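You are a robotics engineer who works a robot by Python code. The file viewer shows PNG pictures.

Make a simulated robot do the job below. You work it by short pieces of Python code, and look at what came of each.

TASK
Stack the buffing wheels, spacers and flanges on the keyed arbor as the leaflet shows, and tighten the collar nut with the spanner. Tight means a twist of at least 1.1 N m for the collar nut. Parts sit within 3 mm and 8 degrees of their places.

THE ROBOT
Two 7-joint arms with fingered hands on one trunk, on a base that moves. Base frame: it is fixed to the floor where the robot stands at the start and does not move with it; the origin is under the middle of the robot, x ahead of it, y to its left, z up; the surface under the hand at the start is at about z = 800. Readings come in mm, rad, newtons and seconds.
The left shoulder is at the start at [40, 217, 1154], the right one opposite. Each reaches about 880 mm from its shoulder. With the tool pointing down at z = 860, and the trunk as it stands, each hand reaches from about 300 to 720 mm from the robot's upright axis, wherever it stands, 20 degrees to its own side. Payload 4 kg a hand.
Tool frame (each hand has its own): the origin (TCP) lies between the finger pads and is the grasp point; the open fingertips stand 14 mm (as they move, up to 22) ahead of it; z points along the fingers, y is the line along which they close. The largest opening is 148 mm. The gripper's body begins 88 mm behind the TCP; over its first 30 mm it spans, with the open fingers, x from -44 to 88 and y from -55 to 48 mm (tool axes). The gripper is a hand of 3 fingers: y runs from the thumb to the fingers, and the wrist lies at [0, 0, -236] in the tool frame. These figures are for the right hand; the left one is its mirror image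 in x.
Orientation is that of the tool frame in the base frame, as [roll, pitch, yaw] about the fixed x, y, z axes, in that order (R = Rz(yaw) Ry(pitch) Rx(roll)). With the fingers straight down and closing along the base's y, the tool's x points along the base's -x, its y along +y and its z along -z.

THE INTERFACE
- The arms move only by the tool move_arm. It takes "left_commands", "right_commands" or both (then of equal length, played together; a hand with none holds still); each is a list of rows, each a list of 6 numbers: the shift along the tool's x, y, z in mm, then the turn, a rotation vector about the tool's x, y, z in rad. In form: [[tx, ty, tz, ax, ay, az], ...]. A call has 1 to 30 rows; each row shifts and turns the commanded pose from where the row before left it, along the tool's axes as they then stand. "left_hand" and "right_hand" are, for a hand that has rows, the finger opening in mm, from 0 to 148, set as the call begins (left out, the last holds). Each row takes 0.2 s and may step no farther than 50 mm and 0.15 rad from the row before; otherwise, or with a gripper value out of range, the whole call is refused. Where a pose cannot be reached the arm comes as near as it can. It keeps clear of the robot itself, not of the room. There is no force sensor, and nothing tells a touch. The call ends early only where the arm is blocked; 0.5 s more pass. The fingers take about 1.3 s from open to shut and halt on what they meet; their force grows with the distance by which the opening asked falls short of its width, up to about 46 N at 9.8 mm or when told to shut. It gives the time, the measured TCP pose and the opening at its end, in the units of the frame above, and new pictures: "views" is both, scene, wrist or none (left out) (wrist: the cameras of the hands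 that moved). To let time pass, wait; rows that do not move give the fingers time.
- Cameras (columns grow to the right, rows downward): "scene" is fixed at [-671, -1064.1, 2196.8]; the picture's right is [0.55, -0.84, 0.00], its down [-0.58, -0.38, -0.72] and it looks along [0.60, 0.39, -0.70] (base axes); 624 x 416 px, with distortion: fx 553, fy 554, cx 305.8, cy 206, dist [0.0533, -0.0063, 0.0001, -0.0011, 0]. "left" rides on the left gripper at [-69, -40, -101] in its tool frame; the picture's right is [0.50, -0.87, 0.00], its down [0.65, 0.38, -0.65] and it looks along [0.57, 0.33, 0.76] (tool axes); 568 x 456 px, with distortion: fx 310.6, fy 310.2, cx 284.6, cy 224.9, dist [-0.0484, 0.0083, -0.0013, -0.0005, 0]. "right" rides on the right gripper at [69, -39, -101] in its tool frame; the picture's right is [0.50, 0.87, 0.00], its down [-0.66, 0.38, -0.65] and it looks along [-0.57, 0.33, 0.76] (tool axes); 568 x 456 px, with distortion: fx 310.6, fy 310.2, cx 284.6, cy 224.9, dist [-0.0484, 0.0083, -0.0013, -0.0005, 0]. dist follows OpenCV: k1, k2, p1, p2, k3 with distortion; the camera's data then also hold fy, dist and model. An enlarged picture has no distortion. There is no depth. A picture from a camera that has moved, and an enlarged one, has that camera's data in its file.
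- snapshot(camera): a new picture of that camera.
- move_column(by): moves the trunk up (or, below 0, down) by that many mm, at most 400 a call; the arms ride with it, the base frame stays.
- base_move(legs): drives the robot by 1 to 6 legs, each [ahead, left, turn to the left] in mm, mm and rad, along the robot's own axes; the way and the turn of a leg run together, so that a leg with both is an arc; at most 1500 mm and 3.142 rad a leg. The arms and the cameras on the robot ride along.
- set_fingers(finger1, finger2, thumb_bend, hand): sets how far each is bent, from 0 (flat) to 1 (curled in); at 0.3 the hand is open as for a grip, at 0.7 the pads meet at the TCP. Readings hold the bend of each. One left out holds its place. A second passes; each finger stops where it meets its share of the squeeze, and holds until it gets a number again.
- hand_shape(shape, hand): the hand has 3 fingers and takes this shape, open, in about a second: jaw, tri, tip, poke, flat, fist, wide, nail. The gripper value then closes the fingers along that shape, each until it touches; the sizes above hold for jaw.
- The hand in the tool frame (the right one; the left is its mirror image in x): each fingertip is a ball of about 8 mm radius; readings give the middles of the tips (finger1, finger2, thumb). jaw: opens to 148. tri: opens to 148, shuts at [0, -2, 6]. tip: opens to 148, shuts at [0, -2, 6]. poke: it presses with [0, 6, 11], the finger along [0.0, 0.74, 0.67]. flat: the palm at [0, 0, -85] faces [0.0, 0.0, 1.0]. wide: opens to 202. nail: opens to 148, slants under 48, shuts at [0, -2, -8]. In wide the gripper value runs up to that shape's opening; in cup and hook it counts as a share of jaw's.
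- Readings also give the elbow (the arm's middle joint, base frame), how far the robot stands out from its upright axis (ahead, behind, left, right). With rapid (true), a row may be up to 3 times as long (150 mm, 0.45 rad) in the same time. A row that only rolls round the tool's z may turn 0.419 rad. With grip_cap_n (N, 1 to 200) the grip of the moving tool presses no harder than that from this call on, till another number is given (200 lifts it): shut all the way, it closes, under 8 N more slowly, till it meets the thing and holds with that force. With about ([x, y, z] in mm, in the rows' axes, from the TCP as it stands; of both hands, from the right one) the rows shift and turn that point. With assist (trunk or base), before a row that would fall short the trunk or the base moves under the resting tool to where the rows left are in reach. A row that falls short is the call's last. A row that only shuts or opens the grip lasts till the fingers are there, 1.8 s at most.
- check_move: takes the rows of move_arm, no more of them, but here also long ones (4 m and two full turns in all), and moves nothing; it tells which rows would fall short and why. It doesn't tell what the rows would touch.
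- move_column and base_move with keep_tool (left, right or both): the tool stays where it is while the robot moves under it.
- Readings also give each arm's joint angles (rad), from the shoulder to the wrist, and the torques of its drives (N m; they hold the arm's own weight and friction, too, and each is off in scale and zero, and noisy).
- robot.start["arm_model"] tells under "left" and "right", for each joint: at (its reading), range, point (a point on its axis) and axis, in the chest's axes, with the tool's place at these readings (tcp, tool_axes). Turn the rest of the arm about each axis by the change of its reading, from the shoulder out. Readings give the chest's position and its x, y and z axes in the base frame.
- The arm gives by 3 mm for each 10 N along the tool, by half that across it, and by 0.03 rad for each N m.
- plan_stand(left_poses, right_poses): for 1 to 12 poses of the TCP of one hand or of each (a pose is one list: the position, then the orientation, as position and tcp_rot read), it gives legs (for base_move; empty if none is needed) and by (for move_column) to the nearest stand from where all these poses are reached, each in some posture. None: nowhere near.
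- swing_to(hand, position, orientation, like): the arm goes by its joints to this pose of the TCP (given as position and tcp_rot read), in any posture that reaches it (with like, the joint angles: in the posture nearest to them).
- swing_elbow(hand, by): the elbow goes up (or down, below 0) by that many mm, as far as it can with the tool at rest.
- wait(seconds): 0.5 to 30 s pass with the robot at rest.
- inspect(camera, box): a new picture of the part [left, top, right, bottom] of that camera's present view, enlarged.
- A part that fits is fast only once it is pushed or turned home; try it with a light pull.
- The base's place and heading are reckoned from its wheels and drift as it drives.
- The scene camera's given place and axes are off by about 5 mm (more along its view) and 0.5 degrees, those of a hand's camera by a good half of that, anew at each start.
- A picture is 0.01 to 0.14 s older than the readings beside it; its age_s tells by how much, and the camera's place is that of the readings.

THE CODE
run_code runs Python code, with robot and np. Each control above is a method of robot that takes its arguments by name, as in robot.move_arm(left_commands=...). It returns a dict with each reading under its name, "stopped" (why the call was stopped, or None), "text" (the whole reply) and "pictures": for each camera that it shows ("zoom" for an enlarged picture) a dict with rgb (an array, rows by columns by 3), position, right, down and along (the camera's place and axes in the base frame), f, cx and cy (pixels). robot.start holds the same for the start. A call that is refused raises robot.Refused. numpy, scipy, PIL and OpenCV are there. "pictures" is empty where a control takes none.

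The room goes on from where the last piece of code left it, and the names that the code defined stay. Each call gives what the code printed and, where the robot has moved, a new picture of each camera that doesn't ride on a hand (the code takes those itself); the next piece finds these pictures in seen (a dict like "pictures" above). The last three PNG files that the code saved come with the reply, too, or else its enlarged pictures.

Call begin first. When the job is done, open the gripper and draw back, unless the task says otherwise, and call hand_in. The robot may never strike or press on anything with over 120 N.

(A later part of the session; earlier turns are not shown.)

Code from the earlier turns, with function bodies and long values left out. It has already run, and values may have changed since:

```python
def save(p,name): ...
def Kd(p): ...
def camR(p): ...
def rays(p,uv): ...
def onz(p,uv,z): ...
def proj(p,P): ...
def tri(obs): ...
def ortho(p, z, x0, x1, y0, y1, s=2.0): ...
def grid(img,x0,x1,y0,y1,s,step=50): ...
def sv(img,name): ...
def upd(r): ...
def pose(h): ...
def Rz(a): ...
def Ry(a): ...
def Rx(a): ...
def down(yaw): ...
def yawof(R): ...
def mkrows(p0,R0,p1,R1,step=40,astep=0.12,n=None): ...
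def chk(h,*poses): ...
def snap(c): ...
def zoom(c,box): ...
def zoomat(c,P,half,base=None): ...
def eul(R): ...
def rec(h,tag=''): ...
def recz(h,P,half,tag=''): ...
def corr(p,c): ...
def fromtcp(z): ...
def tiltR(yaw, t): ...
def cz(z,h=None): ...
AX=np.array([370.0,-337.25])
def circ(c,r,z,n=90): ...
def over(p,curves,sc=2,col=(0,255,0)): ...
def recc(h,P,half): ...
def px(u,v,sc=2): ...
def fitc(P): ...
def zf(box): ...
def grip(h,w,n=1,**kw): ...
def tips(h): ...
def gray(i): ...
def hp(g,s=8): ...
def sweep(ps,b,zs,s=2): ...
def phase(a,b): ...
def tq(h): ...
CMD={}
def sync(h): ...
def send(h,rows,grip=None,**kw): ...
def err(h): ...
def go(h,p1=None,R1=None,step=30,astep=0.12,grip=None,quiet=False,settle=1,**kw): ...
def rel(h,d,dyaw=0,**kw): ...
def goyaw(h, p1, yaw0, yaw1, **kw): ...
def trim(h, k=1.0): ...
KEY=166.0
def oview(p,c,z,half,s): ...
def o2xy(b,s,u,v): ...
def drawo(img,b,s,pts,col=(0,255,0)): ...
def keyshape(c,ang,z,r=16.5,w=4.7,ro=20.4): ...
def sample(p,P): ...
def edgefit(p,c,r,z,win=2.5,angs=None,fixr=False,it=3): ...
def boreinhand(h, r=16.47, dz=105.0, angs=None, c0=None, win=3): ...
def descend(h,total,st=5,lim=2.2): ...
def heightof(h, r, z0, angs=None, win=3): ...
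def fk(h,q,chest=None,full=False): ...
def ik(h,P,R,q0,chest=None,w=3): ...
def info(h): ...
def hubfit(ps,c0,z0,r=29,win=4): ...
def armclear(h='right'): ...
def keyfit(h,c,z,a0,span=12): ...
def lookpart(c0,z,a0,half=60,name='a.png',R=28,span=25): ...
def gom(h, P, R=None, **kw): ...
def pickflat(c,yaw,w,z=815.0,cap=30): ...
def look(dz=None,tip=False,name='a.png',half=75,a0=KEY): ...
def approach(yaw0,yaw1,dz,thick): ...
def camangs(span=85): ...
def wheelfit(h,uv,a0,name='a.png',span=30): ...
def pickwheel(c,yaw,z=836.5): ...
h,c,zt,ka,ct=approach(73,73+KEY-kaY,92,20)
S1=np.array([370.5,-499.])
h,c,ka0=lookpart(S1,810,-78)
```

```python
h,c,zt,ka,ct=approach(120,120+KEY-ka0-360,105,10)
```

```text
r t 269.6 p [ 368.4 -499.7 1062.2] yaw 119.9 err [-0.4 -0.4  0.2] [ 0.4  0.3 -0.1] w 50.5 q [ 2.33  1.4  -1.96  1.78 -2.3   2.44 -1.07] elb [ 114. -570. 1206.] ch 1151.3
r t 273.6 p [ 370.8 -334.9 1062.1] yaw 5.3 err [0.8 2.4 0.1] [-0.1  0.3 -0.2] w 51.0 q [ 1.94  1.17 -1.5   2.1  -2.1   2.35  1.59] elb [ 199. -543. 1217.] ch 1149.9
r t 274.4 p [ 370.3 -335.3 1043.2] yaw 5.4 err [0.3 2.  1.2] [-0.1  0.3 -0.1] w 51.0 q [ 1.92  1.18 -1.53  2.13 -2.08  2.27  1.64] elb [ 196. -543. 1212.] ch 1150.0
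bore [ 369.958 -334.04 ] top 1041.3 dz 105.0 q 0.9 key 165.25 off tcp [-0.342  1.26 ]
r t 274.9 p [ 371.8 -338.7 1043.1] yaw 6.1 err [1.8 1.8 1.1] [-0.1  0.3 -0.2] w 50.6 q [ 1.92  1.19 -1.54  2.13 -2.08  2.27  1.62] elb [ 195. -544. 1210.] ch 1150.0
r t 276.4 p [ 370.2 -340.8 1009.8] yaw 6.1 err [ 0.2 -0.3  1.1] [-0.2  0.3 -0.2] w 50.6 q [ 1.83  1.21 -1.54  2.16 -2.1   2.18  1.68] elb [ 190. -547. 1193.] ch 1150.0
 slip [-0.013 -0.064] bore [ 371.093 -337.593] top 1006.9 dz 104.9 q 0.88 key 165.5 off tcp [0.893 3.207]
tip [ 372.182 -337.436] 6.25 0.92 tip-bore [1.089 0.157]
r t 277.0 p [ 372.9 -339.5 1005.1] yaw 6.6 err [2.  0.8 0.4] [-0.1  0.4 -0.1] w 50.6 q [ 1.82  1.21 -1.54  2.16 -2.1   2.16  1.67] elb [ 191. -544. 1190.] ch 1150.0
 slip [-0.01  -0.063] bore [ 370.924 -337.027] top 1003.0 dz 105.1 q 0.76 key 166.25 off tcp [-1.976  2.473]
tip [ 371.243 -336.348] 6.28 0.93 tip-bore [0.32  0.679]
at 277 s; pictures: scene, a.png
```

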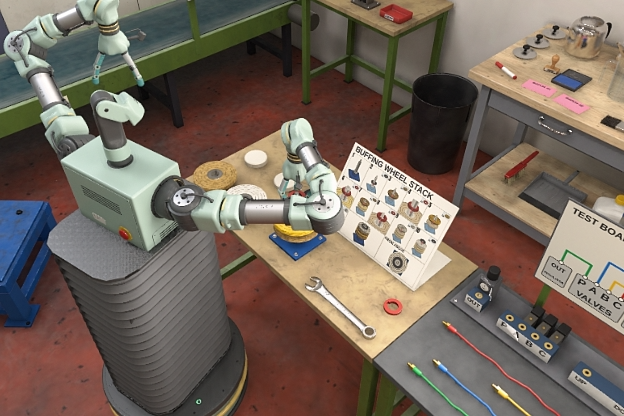

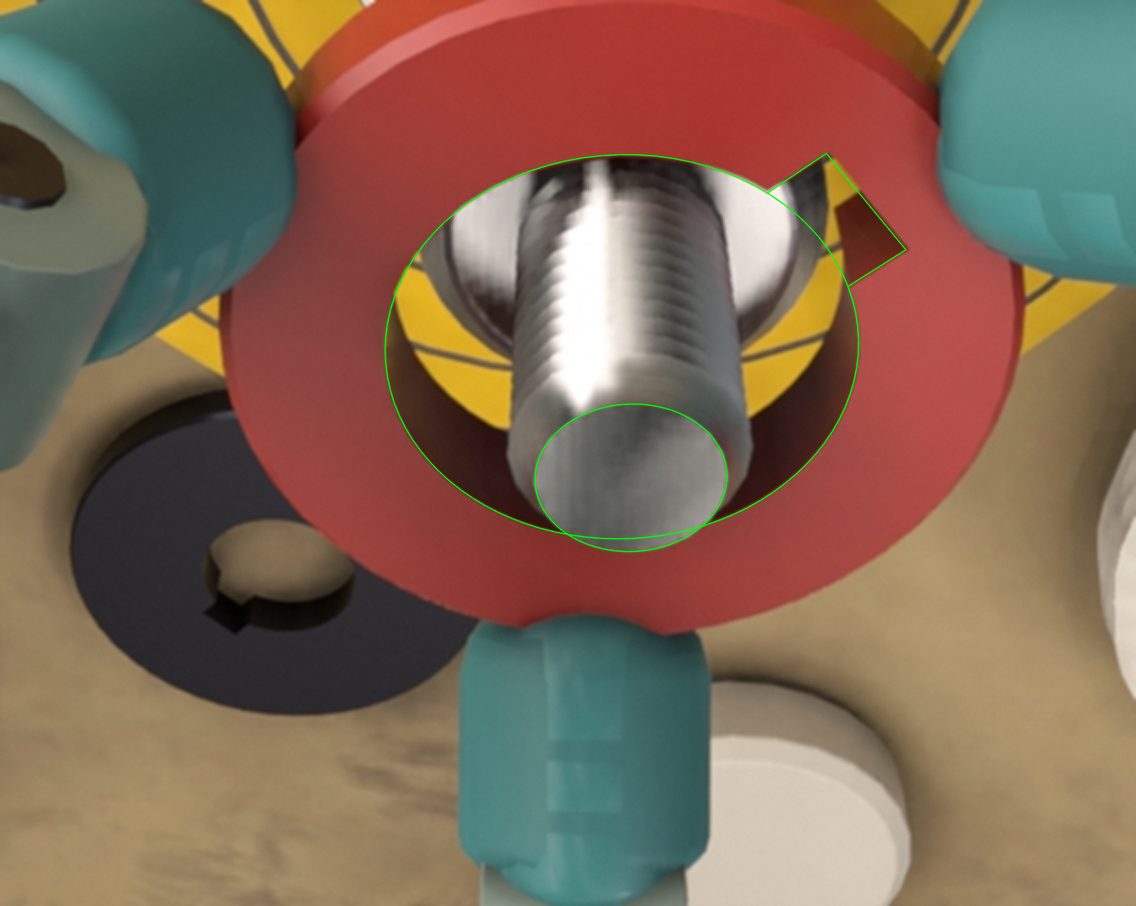

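```python
rel('right',[*(ct-c)*.6,0])
assert descend('right',32,4,lim=3)
assert descend('right',CMD['right'][0][2]-935.5,8,lim=3)
grip('right',76,3); tips('right')
upd(robot.wait(seconds=0.5))
h=recc('right',[*AX,930],90)
sv(over(h,[circ(AX,27.2,930),circ(AX,16.47,930)]),'b.png')
rel('right',[0,0,125],step=25)
go('right',[450,-150,1060],down(30))
upd(robot.swing_elbow(hand='right',by=30));info('right')
T2=np.array([438,88.])
go('right',[430,60,980],down(30)); print(armclear())
h=recc('right',[*T2,845],75)
T2,kaT=wheelfit(h,proj(h,[*T2,845]),25)
```

```text
r t 277.5 p [ 371.3 -339.7 1005.1] yaw 6.6 err [0.2 0.2 0.4] [-0.1  0.4 -0.1] w 50.6 q [ 1.82  1.21 -1.54  2.16 -2.1   2.16  1.68] elb [ 191. -544. 1190.] ch 1150.0
1000.7 [1.7 1.6 1. ] [-0.1  0.4 -0.1] [10.8 -2.4  5.5 -0.7 -0.  -0.1  0.1] [4.1 4.8 4.9] 50.5
996.7 [ 0.4  0.1 -1.2] [-0.1  0.4 -0.1] [10.9 -2.4  5.6 -1.4 -0.  -0.1 -0. ] [4.1 4.8 4.9] 50.5
992.7 [0.5 1.1 0.9] [-0.1  0.2 -0.2] [10.6 -2.3  5.5 -0.6  0.3  0.  -0. ] [4.1 4.8 4.9] 50.5
988.7 [0.6 0.3 0.3] [-0.1  0.3 -0.1] [10.8 -3.1  5.4 -0.9  0.2 -0.1  0. ] [4.1 4.8 4.9] 50.5
984.7 [-0.1  0.7  0.1] [-0.   0.3 -0.1] [10.6 -2.1  5.4 -0.4  0.1 -0.1  0. ] [4.1 4.8 4.9] 50.5
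980.7 [0.4 0.5 1.6] [-0.   0.3 -0.1] [10.5 -1.9  5.8 -0.3  0.2 -0.1  0. ] [4.1 4.8 4.9] 50.5
976.7 [-0.2  1.2  0.9] [-0.   0.3 -0.1] [10.6 -2.8  5.7 -0.5  0.1 -0.1  0.1] [4.1 4.8 4.9] 50.5
972.7 [ 1.   0.1 -0.1] [-0.1  0.3 -0.1] [10.6 -1.4  5.6 -0.4  0.1 -0.1  0.1] [4.1 4.8 4.9] 50.5
965.2 [1.2 1.4 0.9] [-0.1  0.3 -0.1] [10.7 -1.2  5.9 -0.2  0.2 -0.1  0. ] [4.1 4.8 4.9] 50.5
957.8 [ 0.5 -0.2  0.2] [-0.   0.3 -0.1] [10.5 -0.9  5.8 -0.2  0.  -0.1  0. ] [4.4 4.7 4.9] 50.5
950.4 [-0.1  2.1  0.5] [-0.   0.3 -0.1] [10.8 -1.8  5.5 -0.6  0.  -0.1  0. ] [4.4 4.7 6.8] 49.5
942.9 [0.7 0.7 0.7] [-0.1  0.3 -0.1] [10.6 -0.5  5.5  0.2  0.1 -0.1  0.1] [4.4 4.7 6.8] 49.3
935.5 [0.4 1.4 1.7] [-0.1  0.3 -0.1] [10.6 -0.5  5.8  0.2  0.2 -0.1  0. ] [4.4 4.7 6.8] 49.3
w 75.5 bend [0.5, 0.5, 0.5] r [45.14  45.745 46.   ] z [5.9 5.5 6.9]
r t 291.8 p [ 371.  -338.9 1061.2] yaw 6.5 err [-0.1  1.   0.7] [ 0.   0.3 -0.1] w 75.5 q [ 1.94  1.17 -1.5   2.1  -2.1   2.35  1.56] elb [ 198. -545. 1212.] ch 1150.0
r t 294.6 p [ 453.3 -148.9 1059. ] yaw 29.9 err [ 3.3  1.1 -1. ] [ 0.1  0.5 -0.1] w 75.6 q [ 1.84  0.62 -1.48  1.86 -2.04  2.17  1.57] elb [ 342. -403. 1240.] ch 1152.7
r t 295.4 p [ 452.8 -149.4 1059. ] yaw 29.9 err [ 2.8  0.6 -1. ] [ 0.1  0.5 -0.1] w 75.6 q [ 1.94  0.62 -1.61  1.86 -1.9   2.02  1.62] elb [ 335. -408. 1264.] ch 1152.5
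r t 297.8 p [429.9  58.9 981.2] yaw 29.9 err [-0.1 -1.1  1.2] [ 0.1  0.5 -0.1] w 75.6 q [ 1.74  0.09 -1.57  1.68 -2.01  1.9   2.02] elb [ 399. -220. 1216.] ch 1151.3
227
[436.87   84.736] 16.550300632303333 0.29411764705882354 8.75
at 298 s; pictures: scene, b.png, a.png
```

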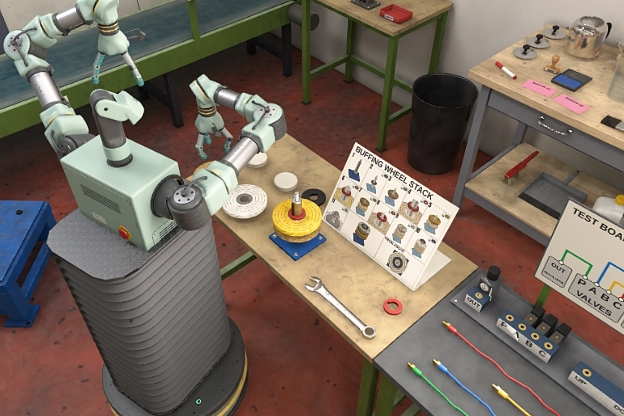

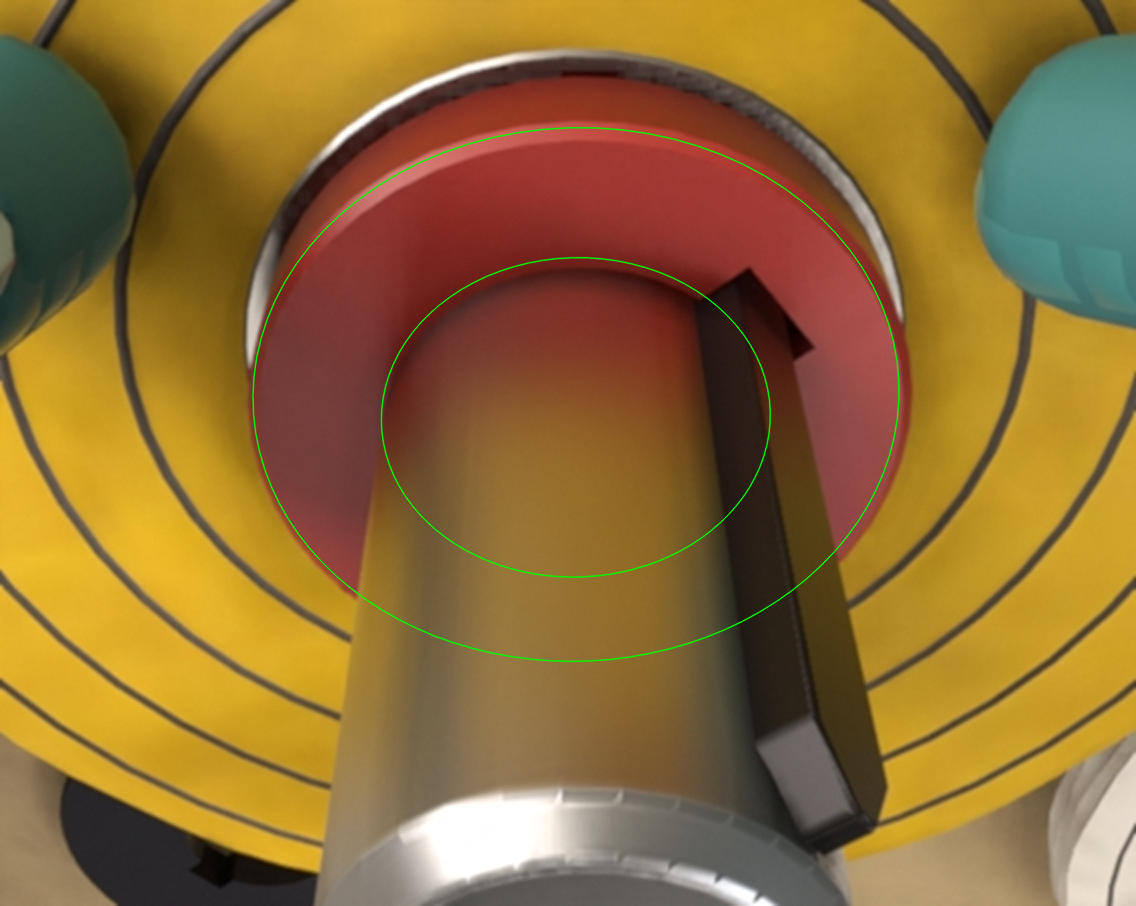

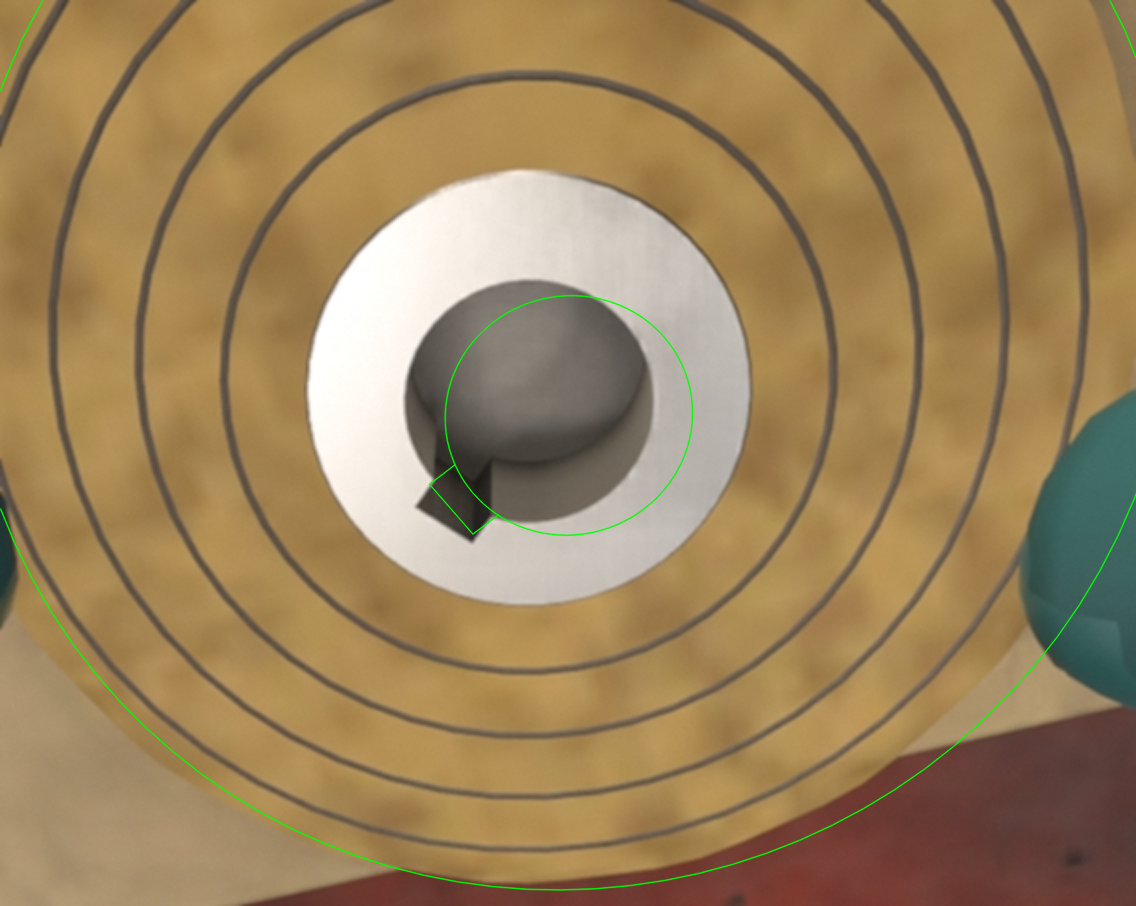

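```python
T2,kaT=wheelfit(h,(265,200),25,name='c.png')
assert 15<kaT<40
pickwheel(T2,38)
```

```text
[440.545  80.402] 16.586851077551376 1.0 25.5
r t 300.0 p [441.1  80.8 925.3] yaw 37.7 err [0.6 0.4 0.3] [ 0.3  0.3 -0.3] w 192.1 q [ 1.66  0.04 -1.64  1.6  -2.05  1.8   1.91] elb [ 406. -199. 1183.] ch 1151.3
215
r t 301.4 p [443.5  81.3 876.3] yaw 37.8 err [3.  0.9 1.3] [ 0.1  0.3 -0.2] w 192.7 q [ 1.57  0.03 -1.69  1.58 -2.11  1.74  1.93] elb [ 408. -199. 1148.] ch 1150.9
195
w 192.7 bend [0.1, 0.1, 0.05] r [104.266 105.036 104.002] z [-8.  -7.8 -9.6]
[439.857  79.255] 29.243581393206174 0.8376068376068376
r t 302.9 p [439.3  81.9 836.1] yaw 37.8 err [ 1.2  2.7 -0.4] [ 0.2  0.4 -0.2] w 192.7 q [ 1.5   0.02 -1.73  1.57 -2.16  1.69  1.96] elb [ 405. -194. 1117.] ch 1150.9
181
w 152.5 bend [0.28, 0.28, 0.31] r [85.279 85.013 85.901] z [3.2 3.3 3.1]
r t 306.7 p [439.6  82.2 838.2] yaw 37.7 err [1.5 3.  1.7] [-0.3  0.3 -0.3] w 152.5 q [ 1.5   0.02 -1.73  1.57 -2.15  1.69  1.96] elb [ 405. -191. 1121.] ch 1150.9
r t 308.3 p [438.   80.7 860.7] yaw 37.7 err [-0.1  1.5  0.2] [ 0.1  0.3 -0.3] w 141.5 q [ 1.54  0.03 -1.71  1.6  -2.13  1.72  1.96] elb [ 405. -196. 1140.] ch 1150.9
w 141.5 bend [0.28, 0.28, 0.32] r [85.279 85.013 85.2  ] z [3.2 3.3 3. ]
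at 308 s; pictures: scene, c.png, a.png, b.png
```

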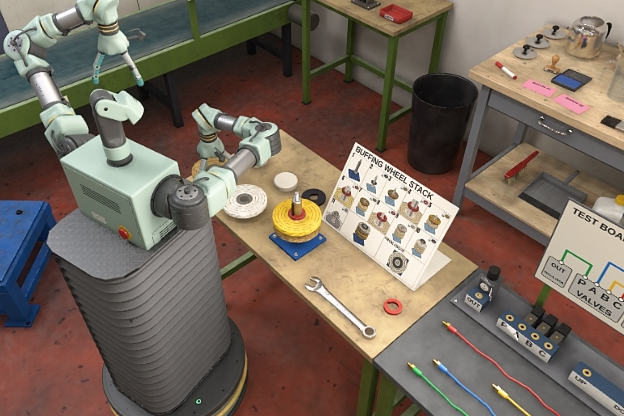

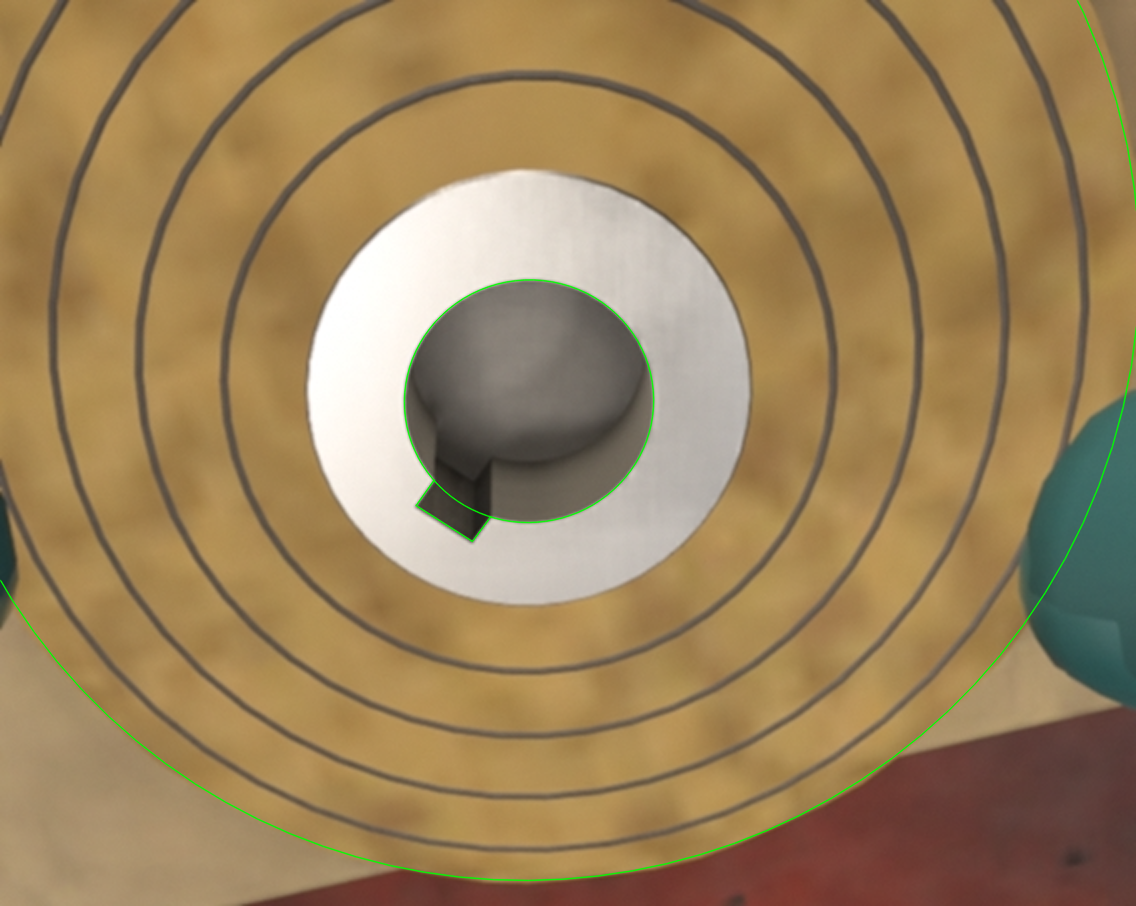

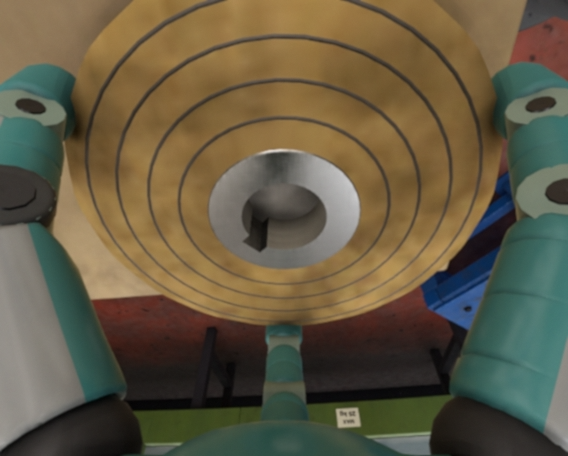

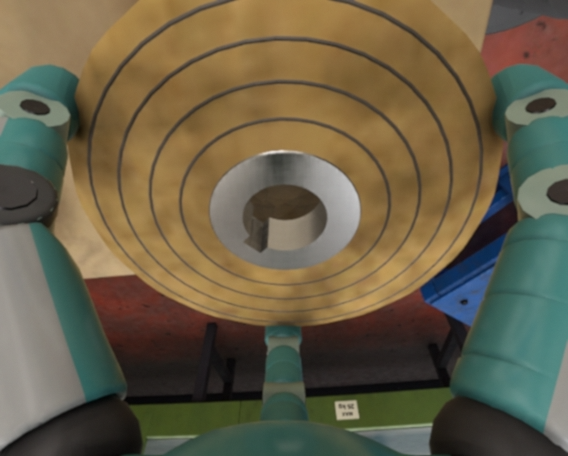

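```python
h,c,zt,ka,ct=approach(38,38+KEY-kaT,92.5,20)
```

```text
r t 311.0 p [ 439.1   79.2 1062.8] yaw 37.7 err [1.  0.  0.8] [ 0.1  0.3 -0.3] w 146.5 q [ 1.92  0.03 -1.55  1.5  -1.88  1.98  1.75] elb [ 386. -194. 1278.] ch 1150.9
r t 316.9 p [ 372.1 -336.2 1061.7] yaw 178.1 err [ 2.1  1.  -0.3] [-0.1  0.1 -0.4] w 146.6 q [ 2.28  1.15 -1.94  2.1  -1.89  2.07 -1.31] elb [ 179. -537. 1259.] ch 1151.6
r t 318.2 p [ 371.1 -335.3 1043.2] yaw 178.1 err [1.1 1.9 1.2] [-0.1  0.1 -0.4] w 146.5 q [ 2.23  1.16 -1.94  2.13 -1.9   2.02 -1.28] elb [ 180. -542. 1247.] ch 1151.6
bore [ 372.422 -336.227] top 1051.3 dz 92.4 q 0.82 key 165.0 off tcp [ 1.322 -0.927]
r t 319.2 p [ 369.3 -336.4 1041.7] yaw 179.1 err [ 1.7  1.9 -0.3] [ 0.   0.3 -0.4] w 153.2 q [ 2.24  1.17 -1.94  2.14 -1.9   2.02 -1.29] elb [ 180. -541. 1249.] ch 1151.6
r t 321.1 p [ 368.7 -335.8 1007.7] yaw 179.0 err [ 1.1  2.5 -1. ] [ 0.   0.3 -0.5] w 153.2 q [ 2.15  1.19 -1.95  2.18 -1.94  1.94 -1.23] elb [ 180. -545. 1232.] ch 1151.6
 slip [ 0.134 -0.136] bore [ 368.692 -336.024] top 1017.4 dz 92.4 q 0.92 key 166.25 off tcp [-0.008 -0.224]
tip [ 369.559 -336.077] 6.23 1.0 tip-bore [ 0.866 -0.052]
r t 322.1 p [ 368.7 -337.1 1004.9] yaw 179.0 err [0.4 1.2 0.2] [-0.   0.3 -0.3] w 153.2 q [ 2.14  1.19 -1.95  2.18 -1.94  1.93 -1.23] elb [ 181. -545. 1231.] ch 1151.6
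 slip [ 0.085 -0.244] bore [ 368.32  -337.881] top 1013.6 dz 92.3 q 0.87 key 166.0 off tcp [-0.38  -0.781]
tip [ 368.827 -336.98 ] 6.23 1.0 tip-bore [0.508 0.901]
at 322 s; pictures: scene, a.png
```

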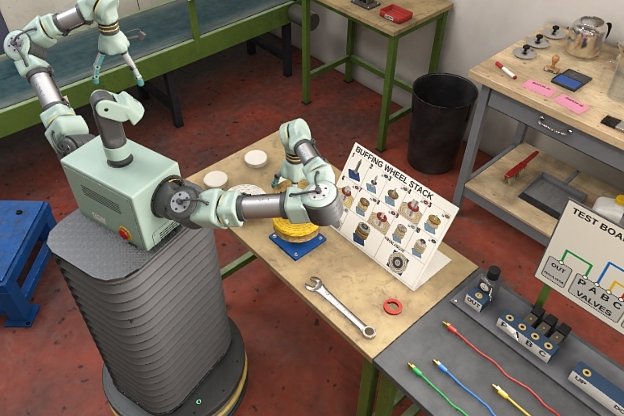

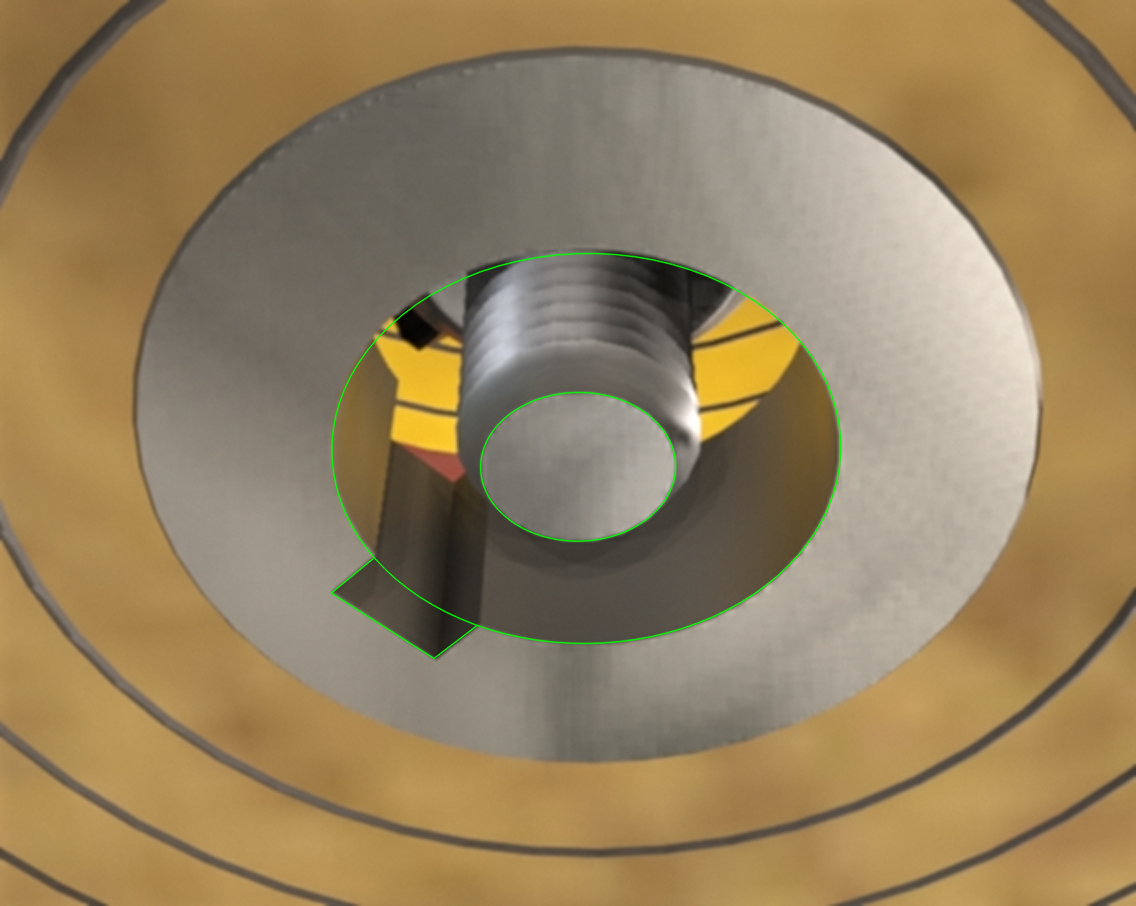

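```python
rel('right',[*(ct-c)*.8,0])
assert descend('right',28,4,lim=3)
assert descend('right',CMD['right'][0][2]-942.5,7,lim=3)
save(snap('right'),'b.png')
grip('right',178,3); tips('right')
upd(robot.wait(seconds=0.5))
h=recc('right',[*AX,950],120)
print(heightof(h,29.3,950,angs=camangs()))
sv(over(h,[circ(AX,29.3,950),circ(AX,80,948),circ(AX,16.47,950)]),'a.png')
```

```text
r t 323.2 p [ 369.1 -336.1 1005.5] yaw 179.0 err [0.4 1.5 0.8] [ 0.   0.3 -0.3] w 153.2 q [ 2.14  1.19 -1.95  2.18 -1.94  1.93 -1.23] elb [ 181. -544. 1232.] ch 1151.6
1000.7 [ 1.   1.1 -0.3] [-0.   0.3 -0.3] [11.6 -6.   6.2 -1.3  0.1 -0.1  0. ] [1.9 3.3 4. ] 153.1
996.7 [-1.1  1.9  0.7] [-0.   0.2 -0.3] [10.9 -5.8  5.8 -1.1  0.2  0.1  0. ] [1.9 3.3 4. ] 153.1
992.7 [0.  2.5 0.9] [-0.   0.2 -0.3] [10.5 -5.5  5.7 -1.3  0.4  0.2  0. ] [1.9 3.3 4. ] 153.1
988.7 [0.2 1.7 0.4] [ 0.   0.3 -0.3] [10.9 -5.4  5.9 -1.   0.3  0.2 -0. ] [1.9 3.3 4. ] 153.1
984.7 [1.  1.8 0.6] [ 0.   0.3 -0.3] [11.  -5.4  5.8 -1.6 -0.1  0.   0. ] [1.9 3.3 4. ] 153.1
980.7 [-0.5  2.   1. ] [ 0.   0.3 -0.3] [11.2 -5.3  6.  -0.8  0.  -0.   0. ] [1.9 3.3 4. ] 153.2
976.7 [2.1 1.7 1. ] [ 0.   0.3 -0.3] [11.  -4.9  5.6 -1.1 -0.2  0.1 -0. ] [1.9 3.3 4. ] 153.1
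969.9 [ 0.3  2.9 -0.1] [ 0.   0.3 -0.3] [10.8 -5.   6.  -0.7  0.   0.   0.1] [1.9 3.3 4. ] 153.2
963.0 [ 0.2  2.1 -0.6] [ 0.   0.3 -0.3] [11.1 -4.7  5.9 -1.1 -0.   0.1 -0. ] [1.9 3.3 4. ] 153.6
956.2 [0.5 1.5 1.3] [ 0.   0.3 -0.3] [11.  -4.2  5.8 -1.  -0.1  0.2 -0. ] [1.9 3.3 4. ] 153.6
949.3 [ 0.1  2.6 -1. ] [-0.   0.2 -0.3] [11.2 -4.9  5.6 -1.  -0.2  0.2 -0. ] [1.9 3.3 4. ] 153.6
942.5 [1.1 3.2 1.7] [ 0.1  0.2 -0.3] [10.2 -3.9  5.  -1.1 -0.1  0.  -0. ] [1.9 3.3 4. ] 148.9
w 179.1 bend [0.17, 0.17, 0.11] r [96.983 97.72  96.8  ] z [-4.  -3.6 -3.9]
(np.float64(950.8), np.float64(28.88), 0.7)
at 338 s; pictures: scene, b.png, a.png
```

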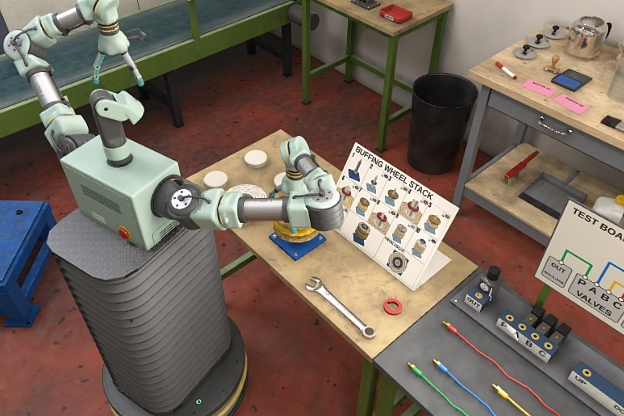

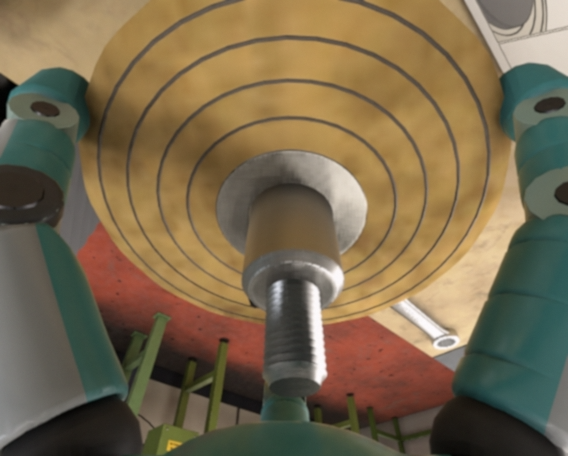

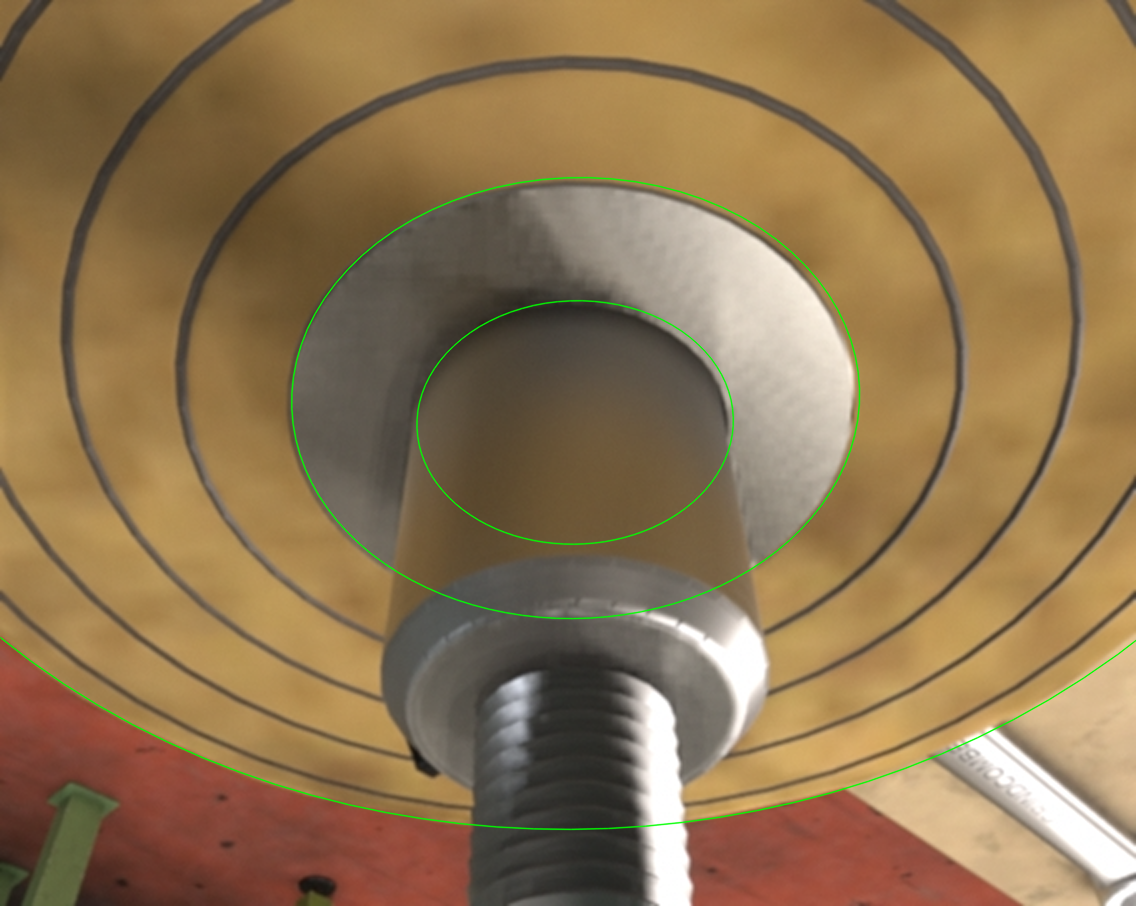

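```python
rel('right',[0,0,118],step=25)
upd(robot.hand_shape(shape='jaw',hand='right'))
S2=np.array([298,-735.])
chk('right',([330,-560,1060],down(100)),([*S2,960],down(30)),([*S2,900],down(30)),([*S2,815],down(30)))
go('right',[330,-560,1060],down(100),grip=76)
go('right',[*S2,960],down(30))
go('right',[*S2,920],down(30))
h=recc('right',[*S2,810],90);save(h,'b.png')
```

```text
r t 339.4 p [ 369.5 -334.8 1062.5] yaw 179.2 err [0.8 2.8 2. ] [-0.   0.2 -0.1] w 178.5 q [ 2.26  1.16 -1.91  2.12 -1.9   2.08 -1.32] elb [ 181. -538. 1256.] ch 1154.3
every row is in reach
right fingertips at the last pose, as now bent (base frame): [[216.0, -735.0, 806.0], [340.0, -663.0, 807.0], [339.0, -807.0, 806.0]]
r t 343.3 p [ 329.6 -558.3 1059.6] yaw 99.8 err [-0.4  1.7 -0.4] [ 0.4 -0.  -0.2] w 75.4 q [ 2.47  1.53 -2.03  1.72 -2.59  2.67 -1.09] elb [  76. -579. 1178.] ch 1153.3
r t 346.8 p [ 296.  -733.5  959.5] yaw 29.9 err [-2.   1.5 -0.5] [-0.1  0.2 -0.1] w 75.4 q [ 2.3   1.6  -2.1   1.13 -2.43  2.17 -0.18] elb [  60. -581. 1155.] ch 1153.3
r t 347.8 p [ 297.8 -733.3  920. ] yaw 29.9 err [-0.2  1.7 -0. ] [-0.1  0.2 -0.1] w 75.4 q [ 2.23  1.61 -2.17  1.15 -2.27  1.98 -0.06] elb [  57. -584. 1148.] ch 1153.3
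at 348 s; pictures: scene, b.png
```

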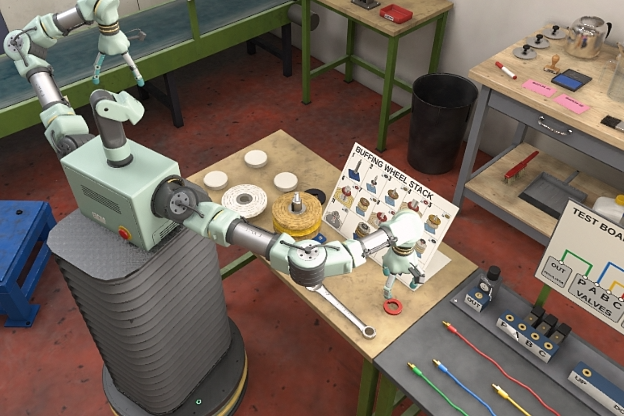

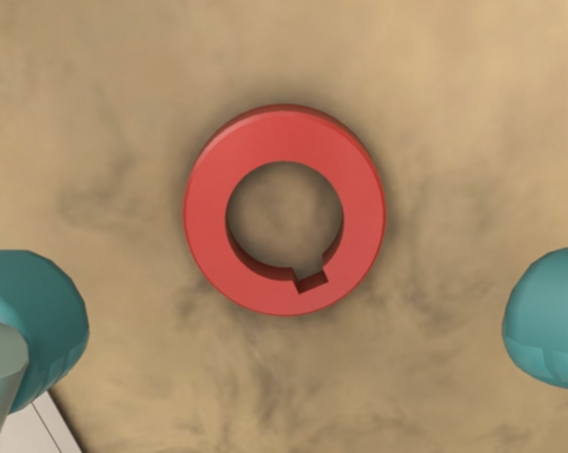

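```python
c0=onz(h,(285,220),810)[:2]
h,c,ka0=lookpart(c0,810,83,name='c.png')
pickflat(c,30,36)
```

```text
centre [ 298.519 -735.174] r 16.53 q 0.97 key 84.5 tcp [ 297.8 -733.3  920. ]
r t 349.3 p [ 296.5 -733.   858.9] yaw 29.9 err [-2.   2.2 -1.1] [-0.1  0.2 -0.1] w 75.4 q [ 2.09  1.59 -2.29  1.12 -2.    1.67  0.08] elb [  63. -582. 1146.] ch 1153.3
arm 350
r t 350.6 p [ 299.7 -732.6  826.5] yaw 29.9 err [-0.2  4.1  0.5] [ 0.   0.3 -0.1] w 75.4 q [ 1.98  1.55 -2.35  1.09 -1.82  1.48  0.13] elb [  76. -583. 1146.] ch 1153.3
r t 351.6 p [ 297.2 -736.   815.3] yaw 29.9 err [-2.   2.2  0.6] [ 0.1  0.2 -0.1] w 75.9 q [ 1.94  1.53 -2.37  1.06 -1.74  1.42  0.13] elb [  82. -582. 1147.] ch 1153.3
arm 343
w 50.8 bend [0.57, 0.56, 0.57] r [32.485 33.545 31.001] z [5.1 5.1 5.3]
r t 354.8 p [ 297.1 -736.6  839.1] yaw 29.9 err [-2.1  1.6  0.4] [ 0.   0.3 -0.1] w 51.0 q [ 2.    1.56 -2.31  1.09 -1.87  1.55  0.1 ] elb [  70. -582. 1146.] ch 1153.3
w 51.0 bend [0.57, 0.56, 0.57] r [32.485 33.545 29.904] z [5.1 5.1 6.2]
at 355 s; pictures: scene, c.png, a.png, b.png
```

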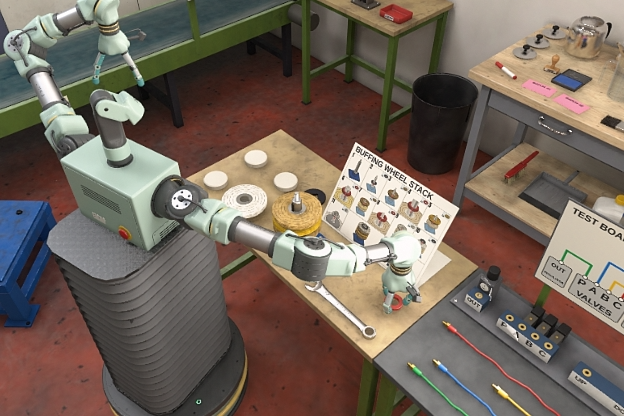

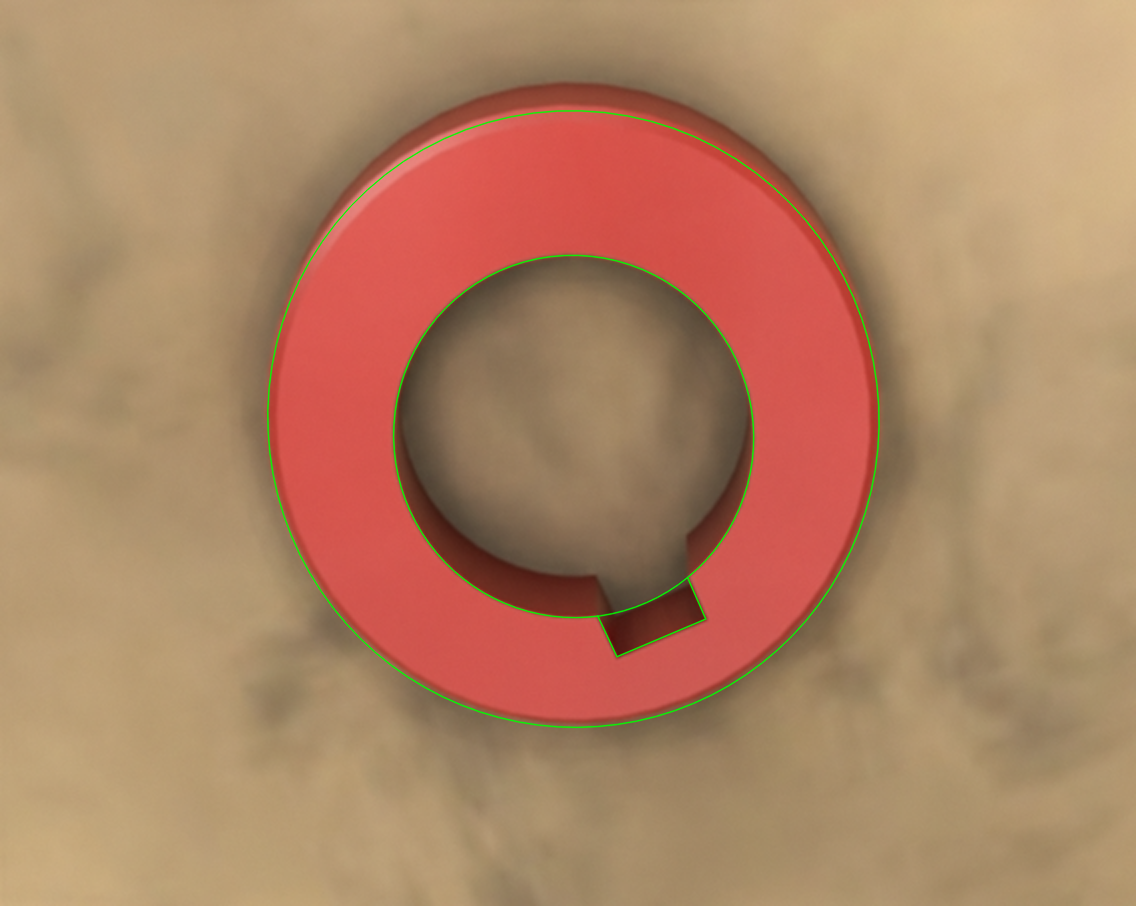

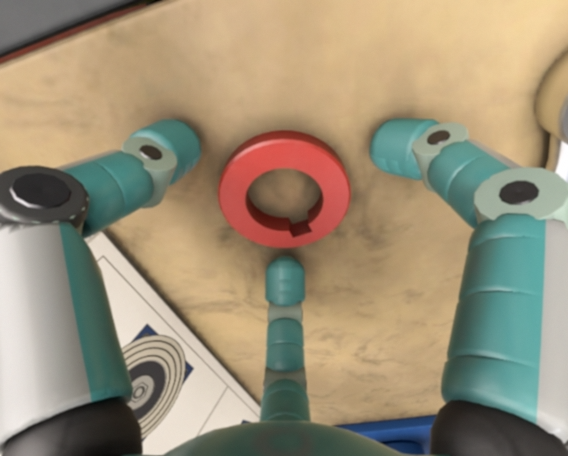

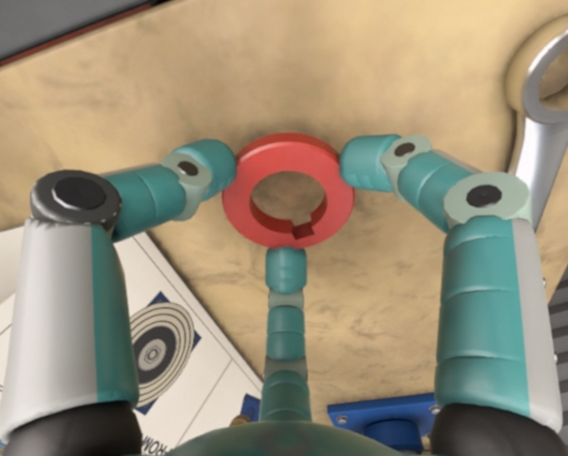

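```python
rel('right',[0,0,90],step=25)
go('right',[340,-520,1010],step=25)
h,c,zt,ka,ct=approach(30,30+KEY-ka0,105,10)
```

```text
r t 356.1 p [ 298.9 -737.7  929.8] yaw 29.9 err [-0.3  0.5  1.2] [-0.   0.1 -0.1] w 51.0 q [ 2.14  1.59 -2.07  1.11 -2.27  1.99 -0.08] elb [  62. -582. 1152.] ch 1153.3
r t 359.0 p [ 337.1 -517.  1011. ] yaw 29.9 err [-2.9  3.   1. ] [-0.1  0.2 -0.1] w 51.0 q [ 2.12  1.55 -1.82  1.89 -2.34  2.36  0.53] elb [  75. -583. 1166.] ch 1153.3
r t 360.2 p [ 339.5 -516.  1062.2] yaw 29.9 err [-0.5  4.   0.2] [-0.1  0.2 -0.1] w 51.4 q [ 2.2   1.49 -1.76  1.83 -2.48  2.62  0.34] elb [  90. -578. 1185.] ch 1153.3
r t 364.2 p [ 370.2 -335.9 1060.7] yaw 111.2 err [ 0.2  1.3 -1.3] [-0.1  0.4 -0.3] w 51.5 q [ 2.09  1.17 -1.71  2.11 -1.99  2.2  -0.18] elb [ 189. -542. 1236.] ch 1152.8
r t 365.1 p [ 369.8 -335.2 1040.4] yaw 111.2 err [-0.2  2.  -1.6] [-0.   0.1 -0.3] w 51.5 q [ 2.05  1.19 -1.7   2.14 -2.    2.15 -0.15] elb [ 191. -543. 1225.] ch 1152.8
bore [ 368.438 -335.144] top 1037.3 dz 104.2 q 0.93 key 164.5 off tcp [-1.362  0.056]
r t 365.8 p [ 372.8 -338.4 1041.3] yaw 112.8 err [ 1.2  1.  -0.7] [ 0.1  0.2 -0.2] w 51.5 q [ 2.05  1.19 -1.71  2.13 -2.    2.15 -0.19] elb [ 191. -543. 1225.] ch 1152.8
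r t 367.2 p [ 371.2 -338.8 1013.2] yaw 112.8 err [-0.4  0.6  0.5] [ 0.1  0.2 -0.2] w 51.5 q [ 1.98  1.21 -1.72  2.16 -2.02  2.08 -0.14] elb [ 187. -548. 1210.] ch 1152.8
 slip [-0.001  0.008] bore [ 370.549 -337.657] top 1010.0 dz 104.0 q 0.95 key 165.75 off tcp [-0.651  1.143]
tip [ 371.048 -336.748] 6.22 0.96 tip-bore [0.5   0.909]
r t 368.0 p [ 370.9 -337.3 1007.8] yaw 113.2 err [-1.1  1.3 -0.9] [ 0.1  0.1 -0. ] w 51.5 q [ 1.96  1.21 -1.72  2.17 -2.03  2.06 -0.14] elb [ 186. -546. 1210.] ch 1152.8
 slip [-0.016  0.005] bore [ 370.337 -336.919] top 1006.2 dz 103.9 q 0.96 key 166.25 off tcp [-0.563  0.381]
tip [ 370.471 -336.73 ] 6.24 0.93 tip-bore [0.135 0.189]
at 368 s; pictures: scene, a.png
```

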